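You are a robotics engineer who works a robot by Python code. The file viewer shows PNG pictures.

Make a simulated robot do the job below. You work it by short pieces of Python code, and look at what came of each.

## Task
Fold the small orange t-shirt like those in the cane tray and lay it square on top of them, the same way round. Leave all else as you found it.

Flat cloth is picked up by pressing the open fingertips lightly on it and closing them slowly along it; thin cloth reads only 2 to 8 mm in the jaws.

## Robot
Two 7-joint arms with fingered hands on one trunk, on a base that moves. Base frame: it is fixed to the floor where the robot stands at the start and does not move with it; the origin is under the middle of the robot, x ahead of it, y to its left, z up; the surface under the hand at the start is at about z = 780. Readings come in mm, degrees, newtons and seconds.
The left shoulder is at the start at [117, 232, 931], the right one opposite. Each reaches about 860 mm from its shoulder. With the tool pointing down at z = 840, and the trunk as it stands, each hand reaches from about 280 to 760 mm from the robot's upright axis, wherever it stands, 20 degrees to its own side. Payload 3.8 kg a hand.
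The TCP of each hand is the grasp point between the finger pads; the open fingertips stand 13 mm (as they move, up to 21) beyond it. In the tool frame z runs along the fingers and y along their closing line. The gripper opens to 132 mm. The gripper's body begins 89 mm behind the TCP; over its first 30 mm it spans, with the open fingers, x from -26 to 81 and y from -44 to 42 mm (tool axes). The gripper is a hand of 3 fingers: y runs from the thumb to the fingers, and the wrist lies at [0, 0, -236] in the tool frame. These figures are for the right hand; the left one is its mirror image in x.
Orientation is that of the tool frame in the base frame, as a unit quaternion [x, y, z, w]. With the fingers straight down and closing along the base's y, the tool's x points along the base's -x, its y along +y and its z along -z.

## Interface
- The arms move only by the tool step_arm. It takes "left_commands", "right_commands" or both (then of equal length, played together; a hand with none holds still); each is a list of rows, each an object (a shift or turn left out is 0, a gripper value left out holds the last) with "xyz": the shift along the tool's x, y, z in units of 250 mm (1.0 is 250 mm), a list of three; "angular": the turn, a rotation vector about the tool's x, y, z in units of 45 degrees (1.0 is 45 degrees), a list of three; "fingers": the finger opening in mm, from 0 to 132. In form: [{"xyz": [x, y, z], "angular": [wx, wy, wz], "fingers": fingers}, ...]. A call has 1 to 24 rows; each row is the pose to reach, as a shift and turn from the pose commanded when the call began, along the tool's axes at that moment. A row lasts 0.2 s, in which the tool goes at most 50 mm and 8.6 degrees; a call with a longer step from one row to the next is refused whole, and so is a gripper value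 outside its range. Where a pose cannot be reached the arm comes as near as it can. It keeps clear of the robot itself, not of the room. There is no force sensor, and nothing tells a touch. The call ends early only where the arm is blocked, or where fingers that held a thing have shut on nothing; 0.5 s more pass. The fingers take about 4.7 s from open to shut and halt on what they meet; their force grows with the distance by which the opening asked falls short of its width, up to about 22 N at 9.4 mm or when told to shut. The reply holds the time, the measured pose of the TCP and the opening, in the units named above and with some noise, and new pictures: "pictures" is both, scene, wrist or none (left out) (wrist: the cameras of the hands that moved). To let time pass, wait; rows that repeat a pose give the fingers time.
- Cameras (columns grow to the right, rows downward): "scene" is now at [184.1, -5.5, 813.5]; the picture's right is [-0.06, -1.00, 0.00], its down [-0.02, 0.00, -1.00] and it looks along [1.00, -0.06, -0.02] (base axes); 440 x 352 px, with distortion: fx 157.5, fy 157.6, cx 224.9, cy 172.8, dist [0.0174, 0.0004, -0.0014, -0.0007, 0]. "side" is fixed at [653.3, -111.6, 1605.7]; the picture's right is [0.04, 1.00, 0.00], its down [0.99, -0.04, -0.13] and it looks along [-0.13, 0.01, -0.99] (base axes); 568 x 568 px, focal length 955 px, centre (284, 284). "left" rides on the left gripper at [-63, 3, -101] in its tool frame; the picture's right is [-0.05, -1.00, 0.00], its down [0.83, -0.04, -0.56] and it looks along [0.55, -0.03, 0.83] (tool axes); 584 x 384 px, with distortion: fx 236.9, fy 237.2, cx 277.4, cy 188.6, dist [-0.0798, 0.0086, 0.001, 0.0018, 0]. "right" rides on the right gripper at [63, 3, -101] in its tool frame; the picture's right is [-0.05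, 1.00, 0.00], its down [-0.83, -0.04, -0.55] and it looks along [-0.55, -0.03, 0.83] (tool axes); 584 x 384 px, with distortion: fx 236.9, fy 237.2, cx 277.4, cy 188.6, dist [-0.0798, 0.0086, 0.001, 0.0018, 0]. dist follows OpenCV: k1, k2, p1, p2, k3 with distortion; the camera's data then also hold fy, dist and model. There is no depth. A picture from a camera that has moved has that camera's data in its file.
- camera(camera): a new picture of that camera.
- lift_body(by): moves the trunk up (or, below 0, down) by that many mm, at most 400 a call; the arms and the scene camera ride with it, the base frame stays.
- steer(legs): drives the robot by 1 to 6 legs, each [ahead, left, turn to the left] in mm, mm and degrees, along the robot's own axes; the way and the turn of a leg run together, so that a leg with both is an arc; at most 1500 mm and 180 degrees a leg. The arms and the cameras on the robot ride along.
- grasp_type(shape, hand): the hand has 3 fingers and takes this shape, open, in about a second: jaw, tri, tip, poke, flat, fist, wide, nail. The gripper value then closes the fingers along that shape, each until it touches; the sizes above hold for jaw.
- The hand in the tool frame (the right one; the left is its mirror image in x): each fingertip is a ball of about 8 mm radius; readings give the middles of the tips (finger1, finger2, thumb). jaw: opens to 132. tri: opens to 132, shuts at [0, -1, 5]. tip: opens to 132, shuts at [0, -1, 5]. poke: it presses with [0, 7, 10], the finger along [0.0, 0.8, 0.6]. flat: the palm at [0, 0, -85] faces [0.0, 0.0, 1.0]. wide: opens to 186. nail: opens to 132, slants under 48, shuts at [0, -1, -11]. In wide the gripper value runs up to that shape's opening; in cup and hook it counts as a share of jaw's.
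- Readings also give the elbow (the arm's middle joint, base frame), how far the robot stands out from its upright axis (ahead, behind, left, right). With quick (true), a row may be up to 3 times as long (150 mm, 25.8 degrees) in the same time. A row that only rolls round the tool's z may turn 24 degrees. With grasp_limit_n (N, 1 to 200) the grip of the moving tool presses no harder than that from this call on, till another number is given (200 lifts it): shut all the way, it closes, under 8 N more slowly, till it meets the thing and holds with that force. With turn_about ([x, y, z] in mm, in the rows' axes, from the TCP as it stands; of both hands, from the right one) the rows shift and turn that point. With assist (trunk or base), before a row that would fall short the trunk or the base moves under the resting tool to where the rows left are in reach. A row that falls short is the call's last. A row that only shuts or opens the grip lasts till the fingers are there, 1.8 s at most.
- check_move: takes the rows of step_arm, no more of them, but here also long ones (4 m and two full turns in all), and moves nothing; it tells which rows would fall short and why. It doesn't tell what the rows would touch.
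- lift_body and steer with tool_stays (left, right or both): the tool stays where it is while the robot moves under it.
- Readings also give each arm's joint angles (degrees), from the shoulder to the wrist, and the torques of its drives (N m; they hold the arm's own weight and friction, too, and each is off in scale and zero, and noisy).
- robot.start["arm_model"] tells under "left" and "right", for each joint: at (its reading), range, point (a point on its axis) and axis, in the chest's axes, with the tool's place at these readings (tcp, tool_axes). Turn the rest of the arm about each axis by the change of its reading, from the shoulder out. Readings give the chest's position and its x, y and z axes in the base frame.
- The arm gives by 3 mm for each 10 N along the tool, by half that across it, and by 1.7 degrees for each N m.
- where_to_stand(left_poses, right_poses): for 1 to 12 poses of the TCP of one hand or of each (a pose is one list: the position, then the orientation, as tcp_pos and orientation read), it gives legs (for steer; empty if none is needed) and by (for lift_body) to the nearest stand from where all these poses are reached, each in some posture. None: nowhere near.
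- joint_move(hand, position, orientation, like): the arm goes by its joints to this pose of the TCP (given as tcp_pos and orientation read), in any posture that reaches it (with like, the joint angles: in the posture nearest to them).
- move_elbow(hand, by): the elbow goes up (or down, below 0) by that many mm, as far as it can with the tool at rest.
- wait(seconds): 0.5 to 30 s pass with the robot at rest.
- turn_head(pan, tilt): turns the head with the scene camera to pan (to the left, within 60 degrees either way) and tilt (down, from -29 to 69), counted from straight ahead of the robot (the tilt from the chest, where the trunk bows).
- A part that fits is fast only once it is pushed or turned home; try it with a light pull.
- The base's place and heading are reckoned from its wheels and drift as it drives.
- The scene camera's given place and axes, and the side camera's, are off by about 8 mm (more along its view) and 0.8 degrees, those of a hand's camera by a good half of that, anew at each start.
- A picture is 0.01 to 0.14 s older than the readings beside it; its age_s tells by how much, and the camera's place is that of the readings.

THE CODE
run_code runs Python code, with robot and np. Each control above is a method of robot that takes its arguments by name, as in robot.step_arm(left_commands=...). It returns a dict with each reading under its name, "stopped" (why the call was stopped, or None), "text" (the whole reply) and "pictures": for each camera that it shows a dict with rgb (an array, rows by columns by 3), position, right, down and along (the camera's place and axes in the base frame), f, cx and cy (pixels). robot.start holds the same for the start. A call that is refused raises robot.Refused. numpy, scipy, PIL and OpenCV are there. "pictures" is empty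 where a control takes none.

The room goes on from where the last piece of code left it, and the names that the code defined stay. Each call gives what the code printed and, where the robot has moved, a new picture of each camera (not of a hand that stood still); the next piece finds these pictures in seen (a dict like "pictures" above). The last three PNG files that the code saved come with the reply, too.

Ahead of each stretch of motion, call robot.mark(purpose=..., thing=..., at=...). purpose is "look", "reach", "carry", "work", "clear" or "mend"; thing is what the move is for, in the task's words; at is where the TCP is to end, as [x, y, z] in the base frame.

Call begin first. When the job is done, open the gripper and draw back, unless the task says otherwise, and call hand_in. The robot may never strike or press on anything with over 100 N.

Request:
begin()

```text
The code runs in /workdir/runs/start0.
time: 0.0
left_tcp_pos: [572.8, 215.5, 903.5]
left_orientation: [-0.001, 1.0, 0.001, -0.002]
left_finger_gap: 131.9
left_shape: jaw
left_fingertips: [[-12.3, 73.8, 5.2], [11.8, 74.2, 4.8], [0.8, -74.2, 3.8]]
left_joint angles: [152.2, 70.3, -91.5, 83.5, -65.8, 101.3, -44.0]
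left_joint torques: [11.1, 0.23, 7.54, -1.79, -0.1, 0.07, -0.01]
left_elbow: [353.0, 404.0, 1071.1]
right_tcp_pos: [386.4, -209.5, 916.3]
right_orientation: [0.0, 1.0, 0.004, 0.004]
right_finger_gap: 131.9
right_shape: jaw
right_fingertips: [[12.2, 74.5, 5.5], [-12.2, 74.0, 4.2], [-0.1, -75.0, 3.4]]
right_joint angles: [155.2, 88.2, -76.8, 123.2, 127.1, -103.2, -16.7]
right_joint torques: [8.85, -1.73, 4.59, -3.46, 0.01, 0.06, -0.02]
right_elbow: [281.2, -476.9, 1063.9]
trunk travel left (down, up): [-213.0, 269.0]
robot x, y, heading: [2.8, -0.1, -0.1]
stands out: [660.0, 300.0, 480.0, 540.0]
chest position: [71.6, -0.1, 919.5]
chest axes: [[0.7941, 0.0, -0.6077], [0.0, 1.0, 0.0], [0.6077, 0.0, 0.7941]]
head pan, tilt: [-3.2, 1.1]
at 0 s; pictures: scene, right, left, side
```

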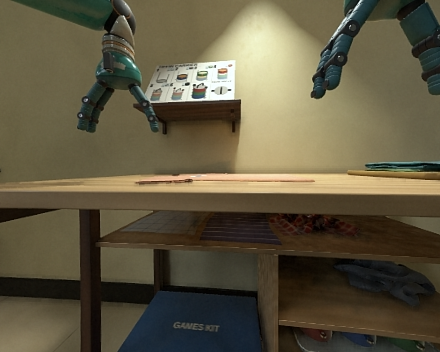

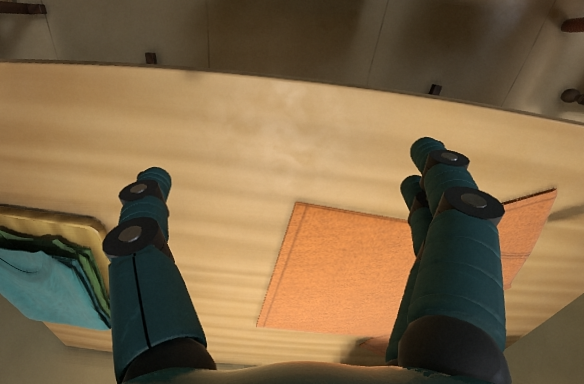

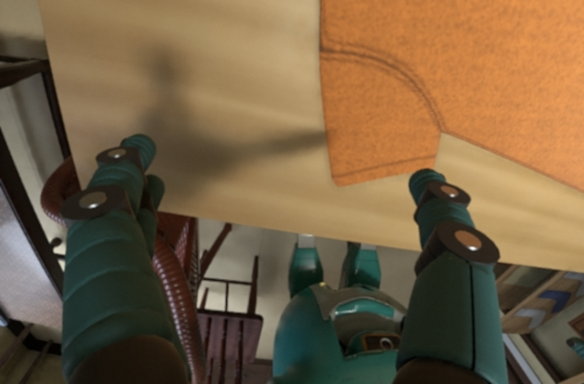

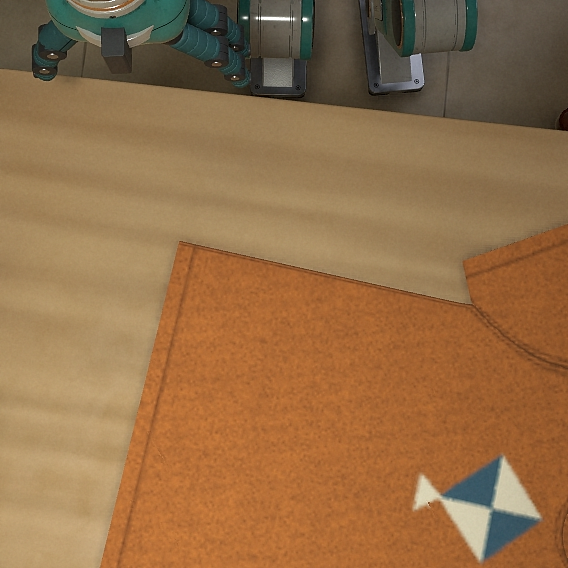

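```python
import numpy as np, cv2
from PIL import Image
s=robot.start
print(s.keys())
for k,p in s['pictures'].items():
    print(k,{a:(b if a!='rgb' else b.shape) for a,b in p.items()})
print(s['arm_model'])
def save(p,name,sc=2):
    im=Image.fromarray(p['rgb'] if isinstance(p,dict) else p)
    im=im.resize((im.width*sc,im.height*sc),Image.LANCZOS); im.save(name)
save(s['pictures']['scene'],'a.png',3)
save(s['pictures']['right'],'b.png',2)
save(s['pictures']['left'],'c.png',2)
```

```text
dict_keys(['stopped', 'text', 'time', 'left_tcp_pos', 'left_orientation', 'left_finger_gap', 'left_shape', 'left_fingertips', 'left_joint angles', 'left_joint torques', 'left_elbow', 'right_tcp_pos', 'right_orientation', 'right_finger_gap', 'right_shape', 'right_fingertips', 'right_joint angles', 'right_joint torques', 'right_elbow', 'trunk travel left (down, up)', 'robot x, y, heading', 'stands out', 'chest position', 'chest axes', 'head pan, tilt', 'pictures', 'arm_model'])
scene {'position': array([184.1,  -5.5, 813.5]), 'right': array([-0.055 , -0.9985,  0.    ]), 'down': array([-0.0189,  0.001 , -0.9998]), 'along': array([ 0.9983, -0.055 , -0.0189]), 'f': 157.5, 'cx': 224.9, 'cy': 172.8, 'fy': 157.6, 'dist': array([ 0.0174,  0.0004, -0.0014, -0.0007,  0.    ]), 'model': 'radial', 'age_s': 0.072, 'rgb': (352, 440, 3)}
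right {'position': array([ 323.5, -207.6, 1017.1]), 'right': array([0.0522, 0.9986, 0.0083]), 'down': array([ 0.8264, -0.0478,  0.5611]), 'along': array([ 0.5607, -0.0224, -0.8278]), 'f': 236.9, 'cx': 277.4, 'cy': 188.6, 'fy': 237.2, 'dist': array([-0.0798,  0.0086,  0.001 ,  0.0018,  0.    ]), 'model': 'radial', 'age_s': 0.087, 'rgb': (384, 584, 3)}
left {'position': array([ 636.1,  218.7, 1002.9]), 'right': array([ 0.0538, -0.9986, -0.0032]), 'down': array([-0.828 , -0.0465,  0.5587]), 'along': array([-0.558 , -0.0274, -0.8294]), 'f': 236.9, 'cx': 277.4, 'cy': 188.6, 'fy': 237.2, 'dist': array([-0.0798,  0.0086,  0.001 ,  0.0018,  0.    ]), 'model': 'radial', 'age_s': 0.085, 'rgb': (384, 584, 3)}
side {'position': array([ 653.3, -111.6, 1605.7]), 'right': array([0.0391, 0.9992, 0.    ]), 'down': array([ 0.9902, -0.0388, -0.1341]), 'along': array([-0.134 ,  0.0052, -0.991 ]), 'f': 955.1, 'cx': 284.0, 'cy': 284.0, 'age_s': 0.097, 'rgb': (568, 568, 3)}
{'left': {'at': [152.19, 70.33, -91.5, 83.53, -65.81, 101.34, -43.96], 'range': [[-66.0, 170.0], [-23.0, 147.0], [-147.0, 147.0], [2.0, 144.0], [-164.0, 164.0], [-115.0, 115.0], [-172.0, 172.0]], 'point': [[20.0, 173.9, 0.0], [29.5, 231.5, 36.7], [56.6, 290.3, 108.6], [131.5, 404.4, 290.8], [178.9, 357.7, 365.1], [264.9, 215.0, 479.9], [298.2, 215.2, 436.1]], 'axis': [[0.0, -0.9553, -0.2955], [-0.8845, -0.1379, 0.4457], [-0.2799, -0.6076, -0.7434], [0.8744, 0.1583, -0.4586], [-0.4253, 0.705, -0.5676], [0.5713, 0.6955, 0.4358], [-0.6047, -0.0024, 0.7965]], 'slides': [False, False, False, False, False, False, False], 'tcp': [407.8, 215.6, 291.7], 'tool_axes': [[-0.7965, -0.0019, -0.6047], [-0.003, 1.0, 0.0008], [0.6047, 0.0024, -0.7965]]}, 'right': {'at': [155.15, 88.18, -76.85, 123.24, 127.06, -103.25, -16.68], 'range': [[-66.0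, 170.0], [-23.0, 147.0], [-147.0, 147.0], [2.0, 144.0], [-164.0, 164.0], [-115.0, 115.0], [-172.0, 172.0]], 'point': [[20.0, -173.9, 0.0], [28.6, -231.4, 37.2], [41.8, -310.3, 91.5], [78.0, -477.4, 241.8], [91.6, -399.5, 302.7], [106.9, -211.2, 375.1], [140.7, -210.8, 331.7]], 'axis': [[0.0, -0.9553, 0.2955], [0.9074, -0.1242, -0.4014], [0.1369, -0.8159, 0.5618], [-0.974, -0.0076, 0.2263], [0.0758, 0.9308, 0.3577], [0.7572, -0.2872, 0.5867], [0.6142, 0.007, -0.7892]], 'slides': [False, False, False, False, False, False, False], 'tcp': [252.1, -209.5, 188.6], 'tool_axes': [[-0.7892, 0.0002, -0.6142], [-0.0042, 1.0, 0.0057], [0.6142, 0.007, -0.7892]]}}
at 0 s; pictures: a.png, b.png, c.png
```

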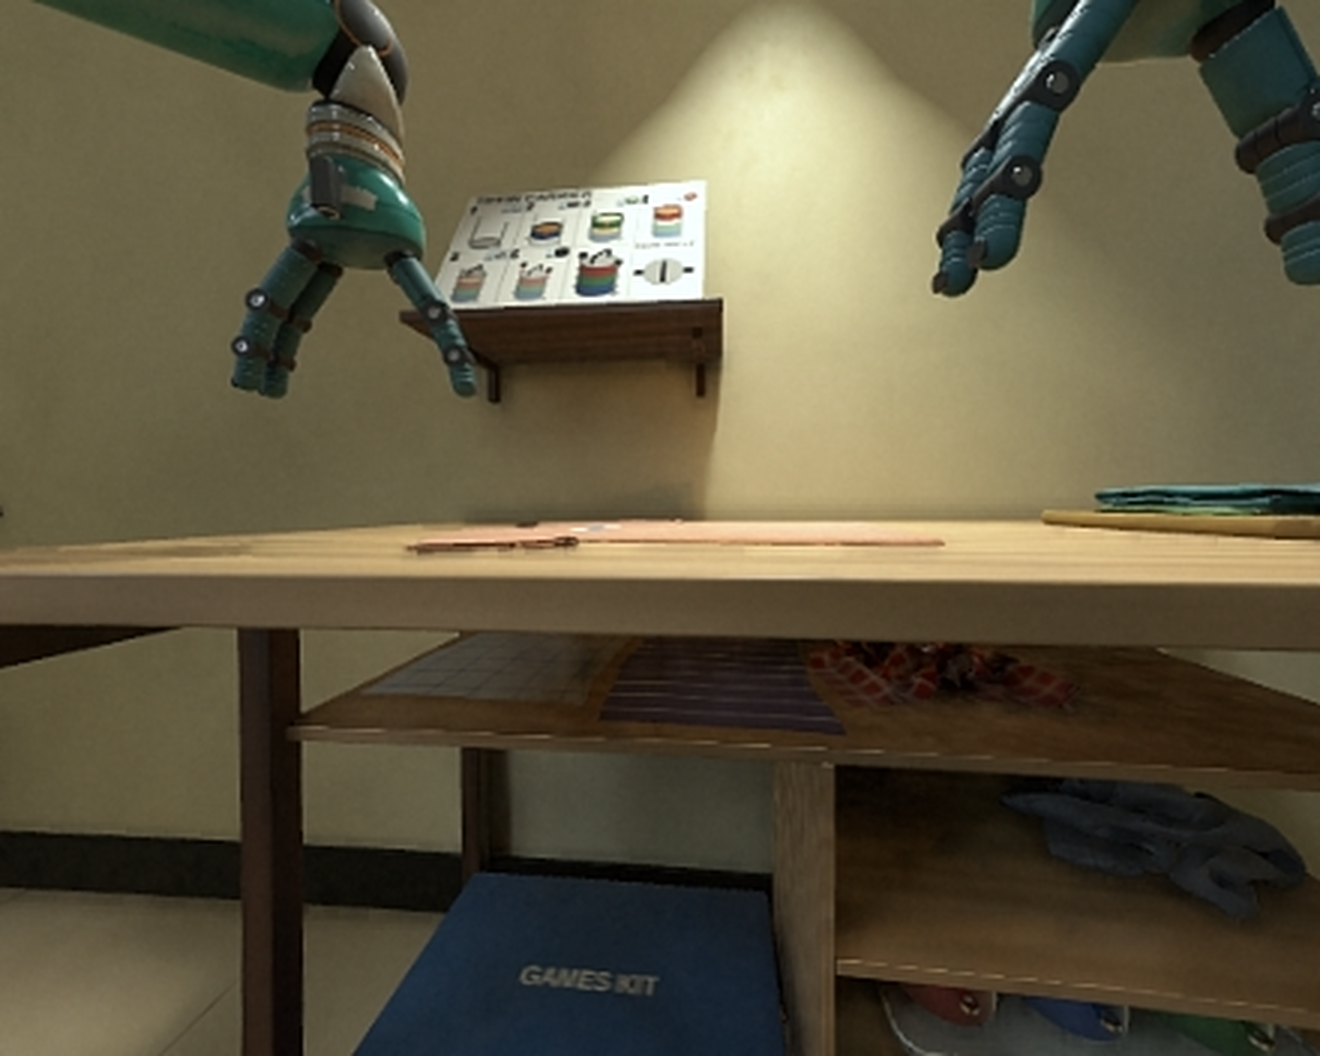

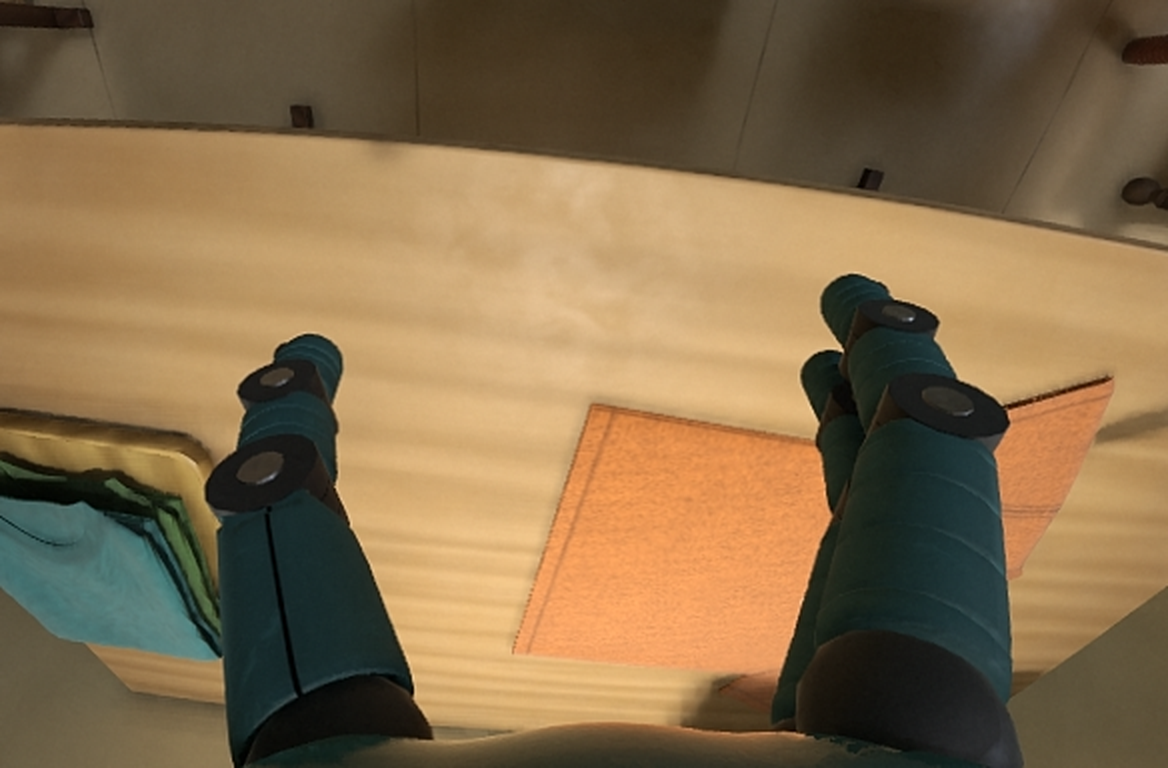

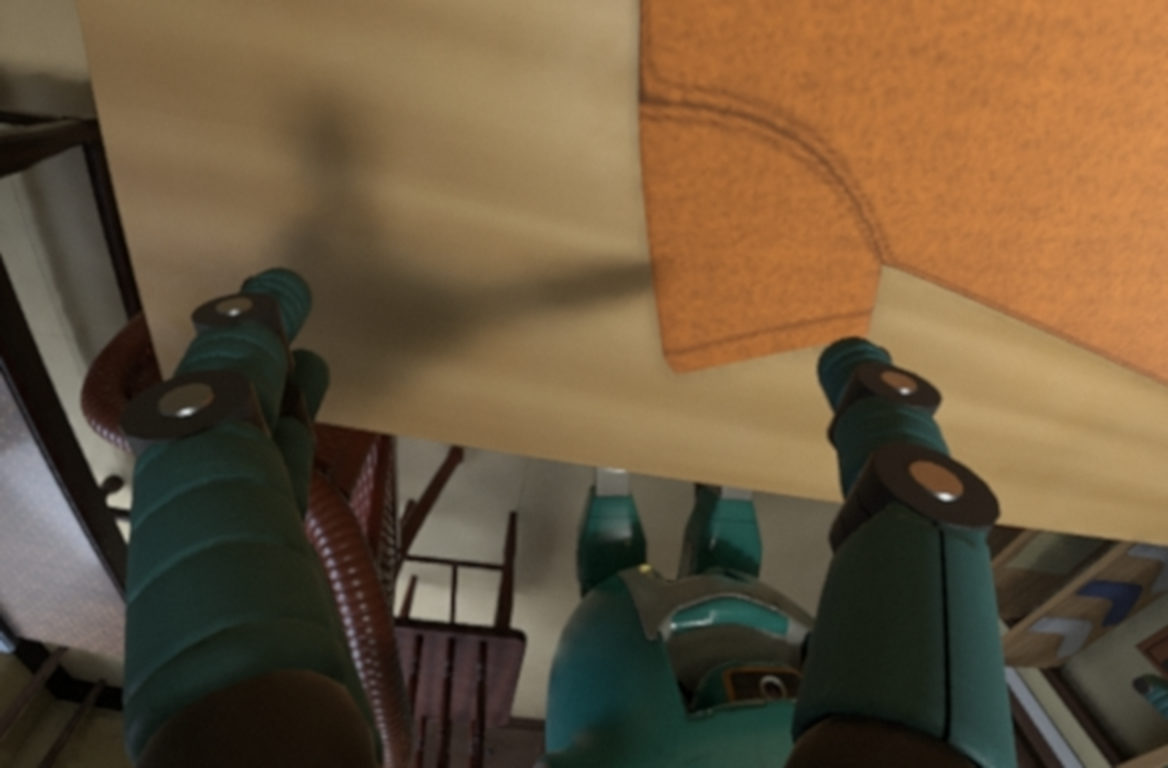

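```python
from scipy.spatial.transform import Rotation as Rot
def proj(p,P):
    P=np.asarray(P,float); d=P-np.asarray(p['position'])
    X=d@np.asarray(p['right']); Y=d@np.asarray(p['down']); Z=d@np.asarray(p['along'])
    Zs=np.where(Z>1,Z,np.nan)
    x=X/Zs;y=Y/Zs
    if 'dist' in p and p['dist'] is not None:
        k1,k2,p1,p2,k3=p['dist']; r2=x*x+y*y
        r2=np.where(r2<5,r2,np.nan)
        ra=1+k1*r2+k2*r2**2+k3*r2**3
        x,y=x*ra+2*p1*x*y+p2*(r2+2*x*x), y*ra+p1*(r2+2*y*y)+2*p2*x*y
    return np.stack([p['f']*x+p['cx'],p.get('fy',p['f'])*y+p['cy']],-1)
def ray(p,u,v):
    K=np.array([[p['f'],0,p['cx']],[0,p.get('fy',p['f']),p['cy']],[0,0,1]])
    D=np.array(p['dist'],float) if p.get('dist') is not None else np.zeros(5)
    q=cv2.undistortPointsIter(np.array([[[u,v]]],float),K,D,None,None,(cv2.TERM_CRITERIA_COUNT|cv2.TERM_CRITERIA_EPS,100,1e-9))[0,0]
    d=q[0]*np.asarray(p['right'])+q[1]*np.asarray(p['down'])+np.asarray(p['along'])
    return d/np.linalg.norm(d)
def bp(p,u,v,z=780):
    d=ray(p,u,v); o=np.asarray(p['position']); return o+d*(z-o[2])/d[2]
def ortho(p,xr=(300,950),yr=(-800,400),z=780,sc=1.0,grid=50):
    # top view: up = +x, left = +y
    H=int((xr[1]-xr[0])*sc);W=int((yr[1]-yr[0])*sc)
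    xs=xr[1]-(np.arange(H)+.5)/sc; ys=yr[1]-(np.arange(W)+.5)/sc
    X,Y=np.meshgrid(xs,ys,indexing='ij')
    uv=proj(p,np.stack([X,Y,np.full_like(X,z)],-1)); uv=np.nan_to_num(uv,nan=-100).astype(np.float32)
    im=cv2.remap(np.ascontiguousarray(p['rgb']),uv[...,0],uv[...,1],cv2.INTER_CUBIC)
    if grid:
        ov=im.copy()
        for x in range(int(np.ceil(xr[0]/grid)*grid),int(xr[1])+1,grid):
            r=int((xr[1]-x)*sc); cv2.line(ov,(0,r),(W,r),(255,255,255),1)
        for y in range(int(np.ceil(yr[0]/grid)*grid),int(yr[1])+1,grid):
            c=int((yr[1]-y)*sc); cv2.line(ov,(c,0),(c,H),(255,255,255),1)
        im=cv2.addWeighted(im,0.78,ov,0.22,0)
        for x in range(int(np.ceil(xr[0]/grid)*grid),int(xr[1])+1,grid):
            r=int((xr[1]-x)*sc); cv2.putText(im,str(x),(2,r+4),0,0.4,(255,255,0),1)
        for y in range(int(np.ceil(yr[0]/grid)*grid),int(yr[1])+1,grid):
            c=int((yr[1]-y)*sc); cv2.putText(im,str(y),(c-14,12),0,0.4,(255,255,0),1)
    return im
P0=s['pictures']
for k,n in (('side','a'),('right','b'),('left','c')):
    Image.fromarray(ortho(P0[k],xr=(250,1000),yr=(-900,500),sc=1)).save(n+'.png')
```

```text
at 0 s; pictures: a.png, b.png, c.png
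```

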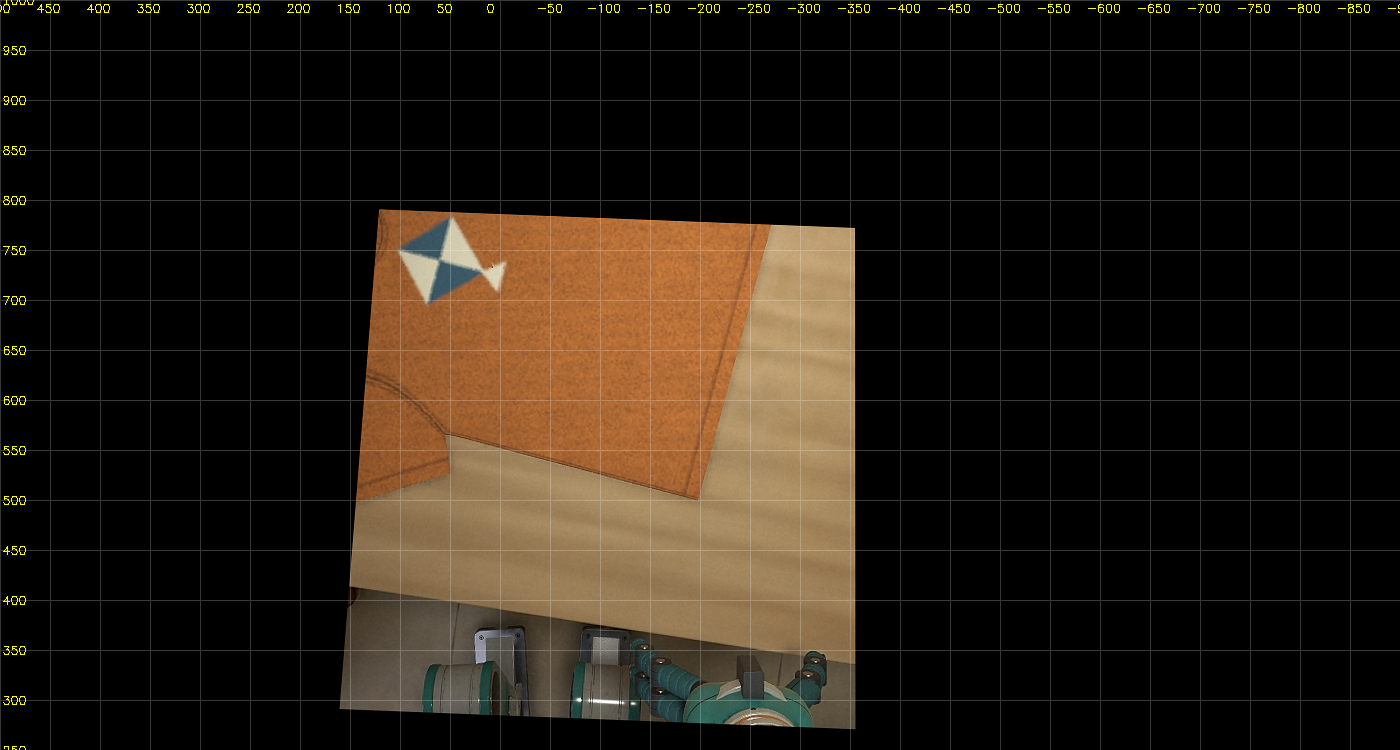

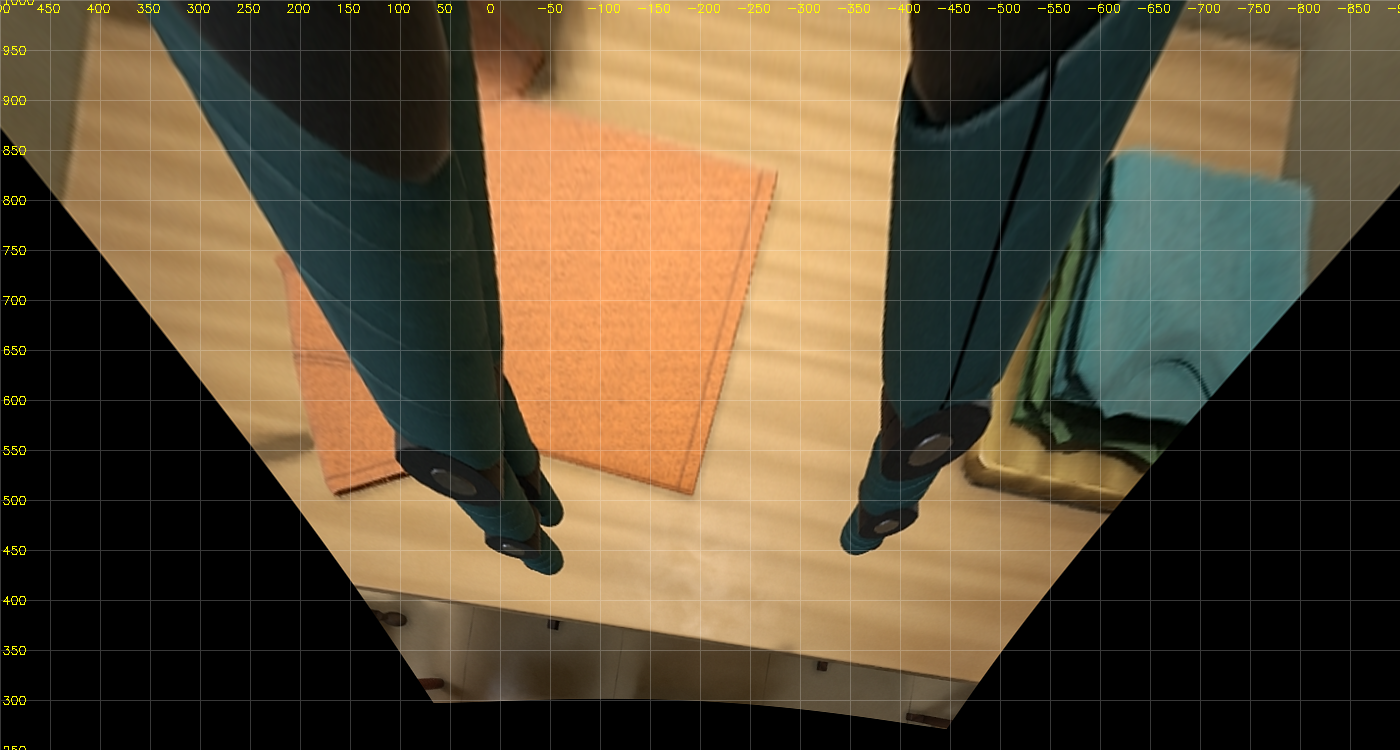

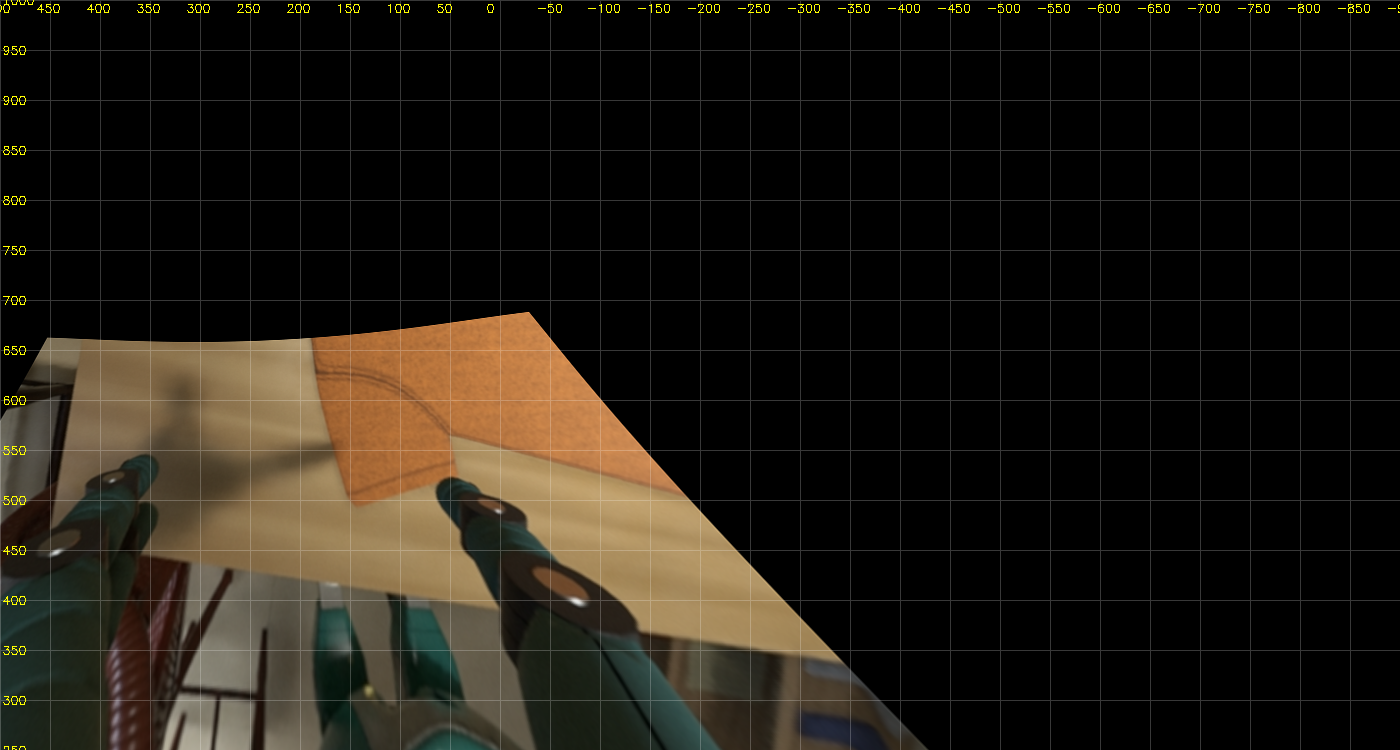

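```python
from scipy.spatial.transform import Slerp
def Rdown(yaw=0,tilt=0,tdir=None):
    # tool pointing down; yaw (deg) about base z from the standard pose; tilt: fingers lean toward azimuth tdir
    R=Rot.from_euler('z',yaw,degrees=True)*Rot.from_quat([0,1,0,0])
    if tilt:
        a=np.radians(yaw if tdir is None else tdir)
        ax=np.array([np.sin(a),-np.cos(a),0])
        R=Rot.from_rotvec(ax*np.radians(tilt))*R
    return R
last=s
cmd={h:(np.array(s[h+'_tcp_pos'],float),Rot.from_quat(s[h+'_orientation'])) for h in('left','right')}
def sync(r,hands=('left','right')):
    global last
    last=r
    for h in hands: cmd[h]=(np.array(r[h+'_tcp_pos'],float),Rot.from_quat(r[h+'_orientation']))
def mkrows(h,poses,base=None):
    p0,R0=base or cmd[h]; rows=[]
    for q in poses:
        p,R=q[0],q[1]
        row={'xyz':[float(v) for v in R0.inv().apply(np.asarray(p,float)-p0)/250],'angular':[float(v) for v in (R0.inv()*R).as_rotvec()/np.radians(45)]}
        if len(q)>2 and q[2] is not None: row['fingers']=float(q[2])
        rows.append(row)
    return rows
def chk(**kw):
    a={h+'_commands':mkrows(h,v) for h,v in kw.items()}
    r=robot.check_move(**a); return r['text']
print(Rdown(0,20).apply([0,0,1]))
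print(chk(right=[([500,-540,1000],Rdown(-20))]))
print(chk(right=[([500,-560,980],Rdown(-15))]))
def pl(p,R): return [float(v) for v in p]+[float(v) for v in R.as_quat()]
r=robot.where_to_stand(left_poses=[pl([900,50,795],Rdown(0)),pl([570,100,795],Rdown(0))],right_poses=[pl([820,-260,795],Rdown(0)),pl([520,-180,795],Rdown(0))])
print(r)
```

```text
[ 0.34202014  0.         -0.93969262]
right hand would fall short: row 1 (row 1: joint 1, 6 at its end (1 is at the shoulder); short by 190.0 mm and 11.0 degrees; another posture of the arm reaches the last pose; with assist the robot looks for a place from which the rows are in reach)
right fingertips at the last pose, as now bent (base frame): [[514.0, -466.0, 995.0], [537.0, -474.0, 995.0], [474.0, -610.0, 996.0]]
right hand would fall short: row 1 (row 1: joint 1, 6 at its end (1 is at the shoulder); short by 187.0 mm and 8.0 degrees; another posture of the arm reaches the last pose; with assist the robot looks for a place from which the rows are in reach)
right fingertips at the last pose, as now bent (base frame): [[508.0, -485.0, 975.0], [531.0, -492.0, 975.0], [481.0, -632.0, 976.0]]
{'stopped': None, 'text': 'legs: [[225.0, -150.0, 0.0]]\nby: 100.0', 'legs': [[225.0, -150.0, 0.0]], 'by': 100.0, 'pictures': {}}
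at 0 s; pictures: scene, side
```

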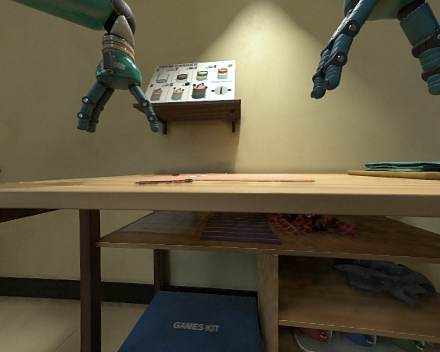

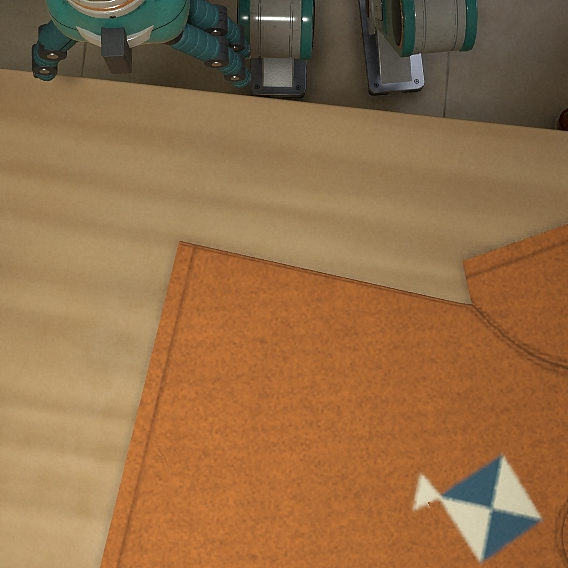

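```python
robot.mark(purpose="look",thing="the shirts in the cane tray and the orange t-shirt",at=[386,-210,1116])
r=robot.lift_body(by=200); print(r['text']); sync(r)
r=robot.turn_head(pan=-25,tilt=10); print(r['text'])
p=r['pictures']['scene']; print({a:b for a,b in p.items() if a!='rgb'})
save(p,'a.png',3)
```

```text
time: 3.0
left_tcp_pos: [573.7, 215.5, 1101.9]
left_orientation: [-0.001, 1.0, 0.0, -0.004]
left_finger_gap: 131.9
left_shape: jaw
left_fingertips: [[-12.3, 73.8, 5.2], [11.8, 74.2, 4.8], [0.8, -74.2, 3.8]]
left_joint angles: [120.9, 58.5, -65.6, 69.6, -79.7, 111.7, -48.5]
left_joint torques: [12.21, 3.17, 7.37, -0.25, -0.19, 0.09, 0.05]
left_elbow: [348.9, 375.1, 1225.2]
right_tcp_pos: [387.4, -209.5, 1115.0]
right_orientation: [-0.001, 1.0, 0.004, 0.002]
right_finger_gap: 131.9
right_shape: jaw
right_fingertips: [[12.2, 74.5, 5.5], [-12.2, 74.0, 4.2], [-0.1, -75.0, 3.4]]
right_joint angles: [111.0, 74.6, -43.5, 114.4, 118.5, -115.4, -15.0]
right_joint torques: [11.92, 3.41, 5.09, -2.69, 0.11, -0.05, 0.02]
right_elbow: [294.0, -458.2, 1208.9]
trunk travel left (down, up): [-413.0, 69.0]
robot x, y, heading: [2.9, -0.1, -0.1]
stands out: [660.0, 280.0, 450.0, 530.0]
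chest position: [29.6, 0.0, 1113.7]
chest axes: [[0.9261, 0.0, -0.3774], [0.0, 1.0, 0.0], [0.3774, 0.0, 0.9261]]
head pan, tilt: [-3.2, 1.1]
time: 4.3
left_tcp_pos: [572.9, 215.9, 1103.1]
left_orientation: [-0.001, 1.0, 0.0, -0.003]
left_finger_gap: 131.9
left_shape: jaw
left_fingertips: [[-12.3, 73.8, 5.2], [11.8, 74.2, 4.8], [0.8, -74.2, 3.8]]
left_joint angles: [121.0, 58.6, -65.6, 69.6, -79.7, 111.7, -48.5]
left_joint torques: [12.63, 3.15, 6.9, -0.46, -0.1, -0.02, -0.05]
left_elbow: [349.0, 376.1, 1225.9]
right_tcp_pos: [386.5, -209.6, 1115.6]
right_orientation: [0.0, 1.0, 0.004, 0.003]
right_finger_gap: 131.9
right_shape: jaw
right_fingertips: [[12.2, 74.5, 5.5], [-12.2, 74.0, 4.2], [-0.1, -75.0, 3.4]]
right_joint angles: [111.0, 74.7, -43.5, 114.5, 118.6, -115.3, -14.9]
right_joint torques: [12.07, 2.97, 4.87, -2.44, 0.02, 0.05, -0.03]
right_elbow: [294.0, -458.2, 1208.9]
trunk travel left (down, up): [-413.0, 69.0]
robot x, y, heading: [2.8, -0.1, -0.1]
stands out: [660.0, 280.0, 450.0, 530.0]
chest position: [29.1, 0.0, 1113.8]
chest axes: [[0.9263, 0.0, -0.3768], [0.0, 1.0, 0.0], [0.3768, 0.0, 0.9263]]
head pan, tilt: [-25.1, 9.9]
{'position': array([ 194.2,  -43.7, 1003. ]), 'right': array([-0.4236, -0.9059,  0.    ]), 'down': array([-0.156 ,  0.073 , -0.9851]), 'along': array([ 0.8923, -0.4173, -0.1722]), 'f': 157.5, 'cx': 224.9, 'cy': 172.8, 'fy': 157.6, 'dist': array([ 0.0174,  0.0004, -0.0014, -0.0007,  0.    ]), 'model': 'radial', 'age_s': 0.077}
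at 4 s; pictures: scene, right, left, side, a.png
```

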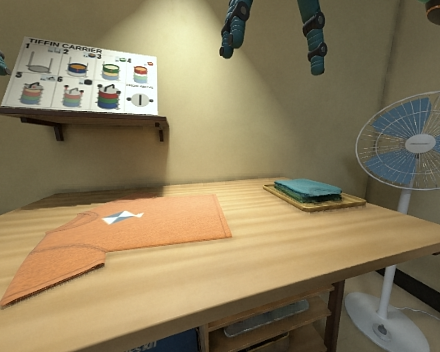

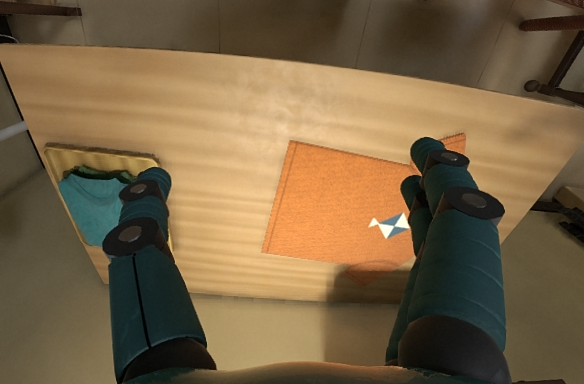

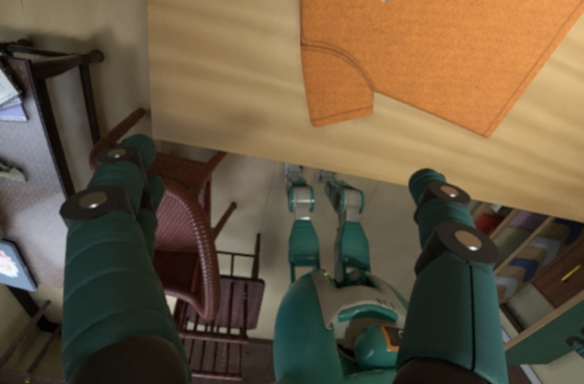

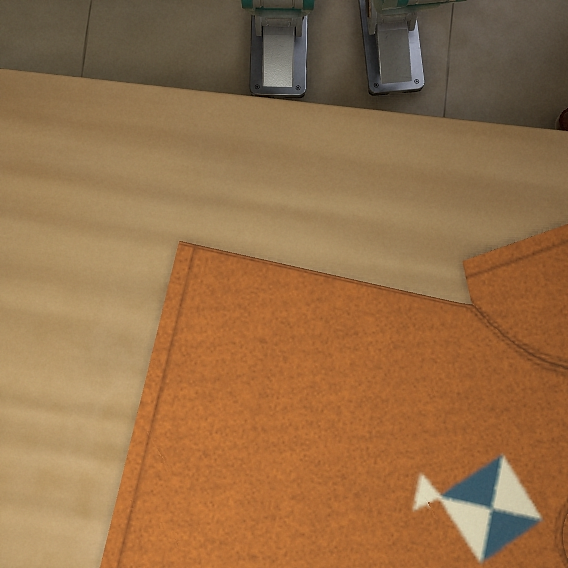

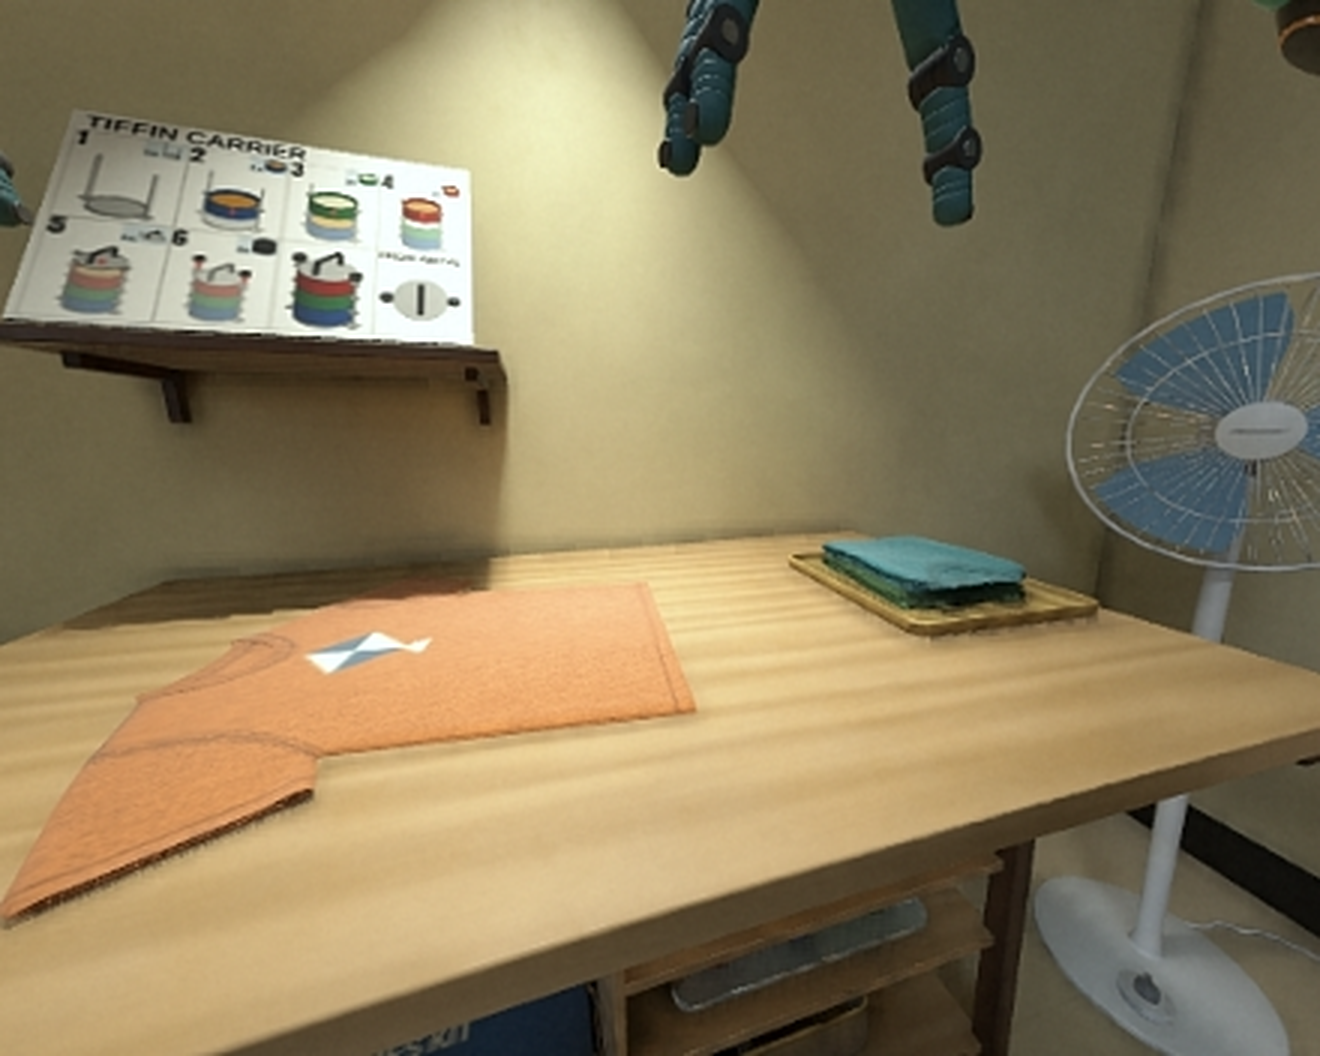

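```python
P1=dict(seen)
sync(r)
for k,n in (('scene','a'),('right','b')):
    Image.fromarray(ortho(P1[k],xr=(250,1150),yr=(-900,500),sc=1)).save(n+'.png')
im=P1['right']['rgb'][130:300,20:200]
save(im,'c.png',6)
```

```text
at 4 s; pictures: a.png, b.png, c.png
```

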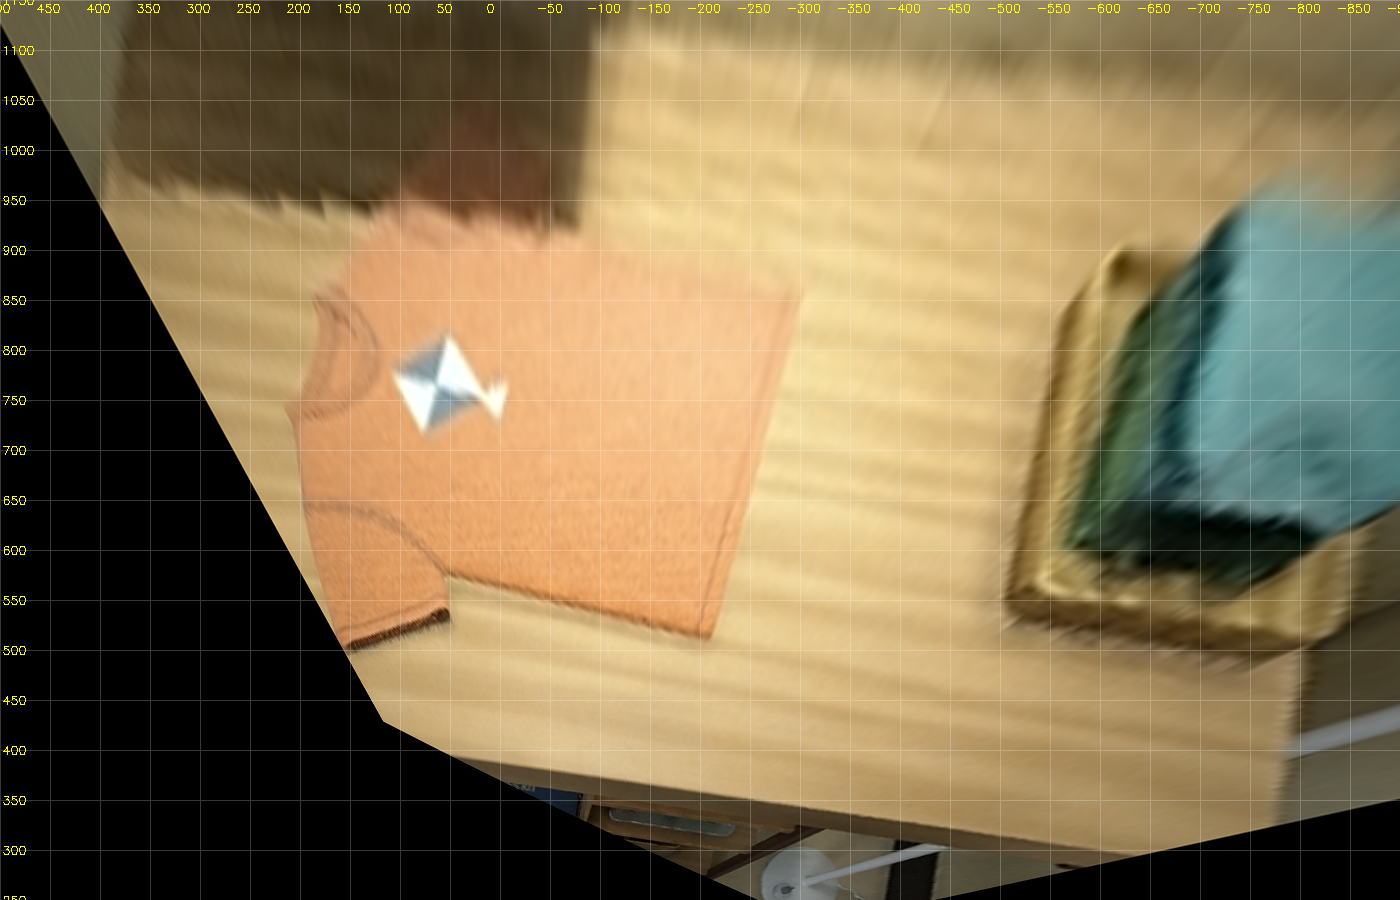

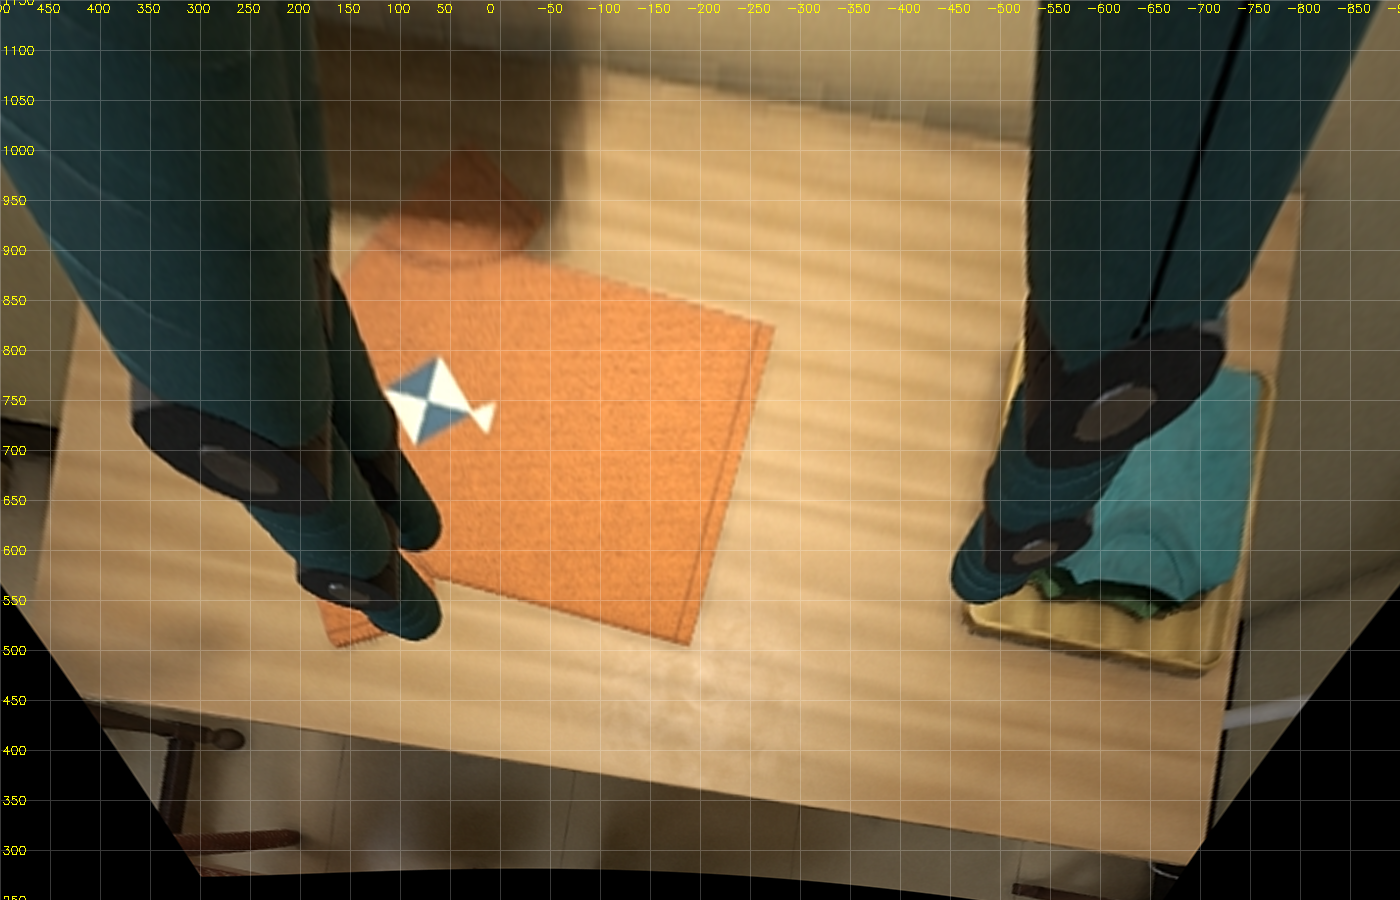

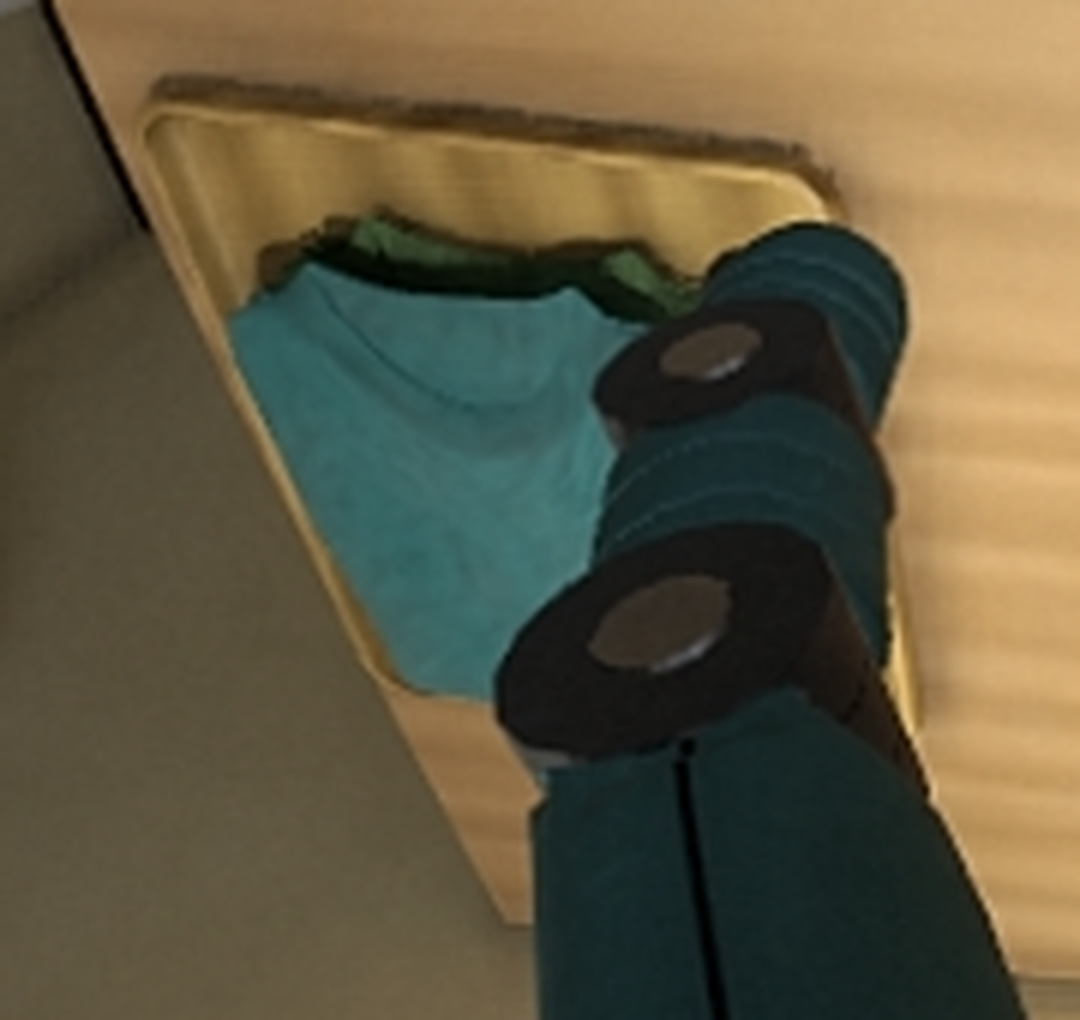

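```python
def tri(obs):
    A=np.zeros((3,3));b=np.zeros(3)
    for p,u,v in obs:
        d=ray(p,u,v);o=np.asarray(p['position']);M=np.eye(3)-np.outer(d,d);A+=M;b+=M@o
    X=np.linalg.solve(A,b)
    return X.round(0),[np.round(proj(p,X)-[u,v],1).tolist() for p,u,v in obs]
print('shelf front right',tri([(P0['scene'],722/3,299/3),(P1['scene'],497/3,350/3)]))
print('shelf bracket',tri([(P0['scene'],700/3,396/3),(P1['scene'],486/3,424/3)]))
print('bracket L',tri([(P0['scene'],494/3,402/3),(P1['scene'],183/3,423/3)]))
print('fan base',bp(P1['scene'],1145/3,950/3,40),bp(P1['scene'],1036/3,900/3,0),bp(P1['scene'],1110/3,1055/3,0))
for z in (450,600,700,800): print('chair',z,bp(P1['left'],215,290,z).round(),bp(P1['left'],200,215,z).round(),bp(P1['left'],165,182,z).round(),bp(P1['left'],262,300,z).round())
print('chair feet',bp(P1['left'],224,152,0).round(),bp(P1['left'],234,204,0).round(),bp(P1['left'],259,235,0).round())
for pos,R in [([500,-560,960],Rdown(-10)),([520,-580,940],Rdown(-10,-10)),([480,-560,980],Rdown(-10))]:
    print(chk(right=[(pos,R)]))
save(P1['left'],'a.png',2)
```

```text
shelf front right (array([ 848., -107., 1107.]), [[-0.3, -0.1], [0.4, 0.1]])
shelf bracket (array([1053., -100., 1021.]), [[0.0, 0.0], [-0.0, -0.0]])
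bracket L (array([1108.,  287., 1017.]), [[-0.0, -0.0], [-0.0, 0.0]])
fan base [  508.41759419 -1172.91193457    40.        ] [  666.81261456 -1136.70563185     0.        ] [ 4.66699641e+02 -9.57885895e+02 -1.13686838e-13]
chair 450 [-570.  504.  450.] [-23. 511. 450.] [135. 627. 450.] [-651.  241.  450.]
chair 600 [-329.  447.  600.] [108. 453. 600.] [235. 545. 600.] [-394.  237.  600.]
chair 700 [-169.  409.  700.] [196. 414. 700.] [302. 491. 700.] [-223.  234.  700.]
chair 800 [ -9. 371. 800.] [284. 375. 800.] [368. 437. 800.] [-52. 231. 800.]
chair feet [ 54. 489.   0.] [-311.  450.    0.] [-580.  287.    0.]
every row is in reach
right fingertips at the last pose, as now bent (base frame): [[501.0, -485.0, 956.0], [525.0, -489.0, 956.0], [487.0, -634.0, 957.0]]
every row is in reach
right fingertips at the last pose, as now bent (base frame): [[521.0, -505.0, 938.0], [544.0, -509.0, 934.0], [507.0, -654.0, 937.0]]
every row is in reach
right fingertips at the last pose, as now bent (base frame): [[481.0, -485.0, 976.0], [505.0, -489.0, 976.0], [467.0, -634.0, 977.0]]
at 4 s; pictures: scene, side, a.png
```

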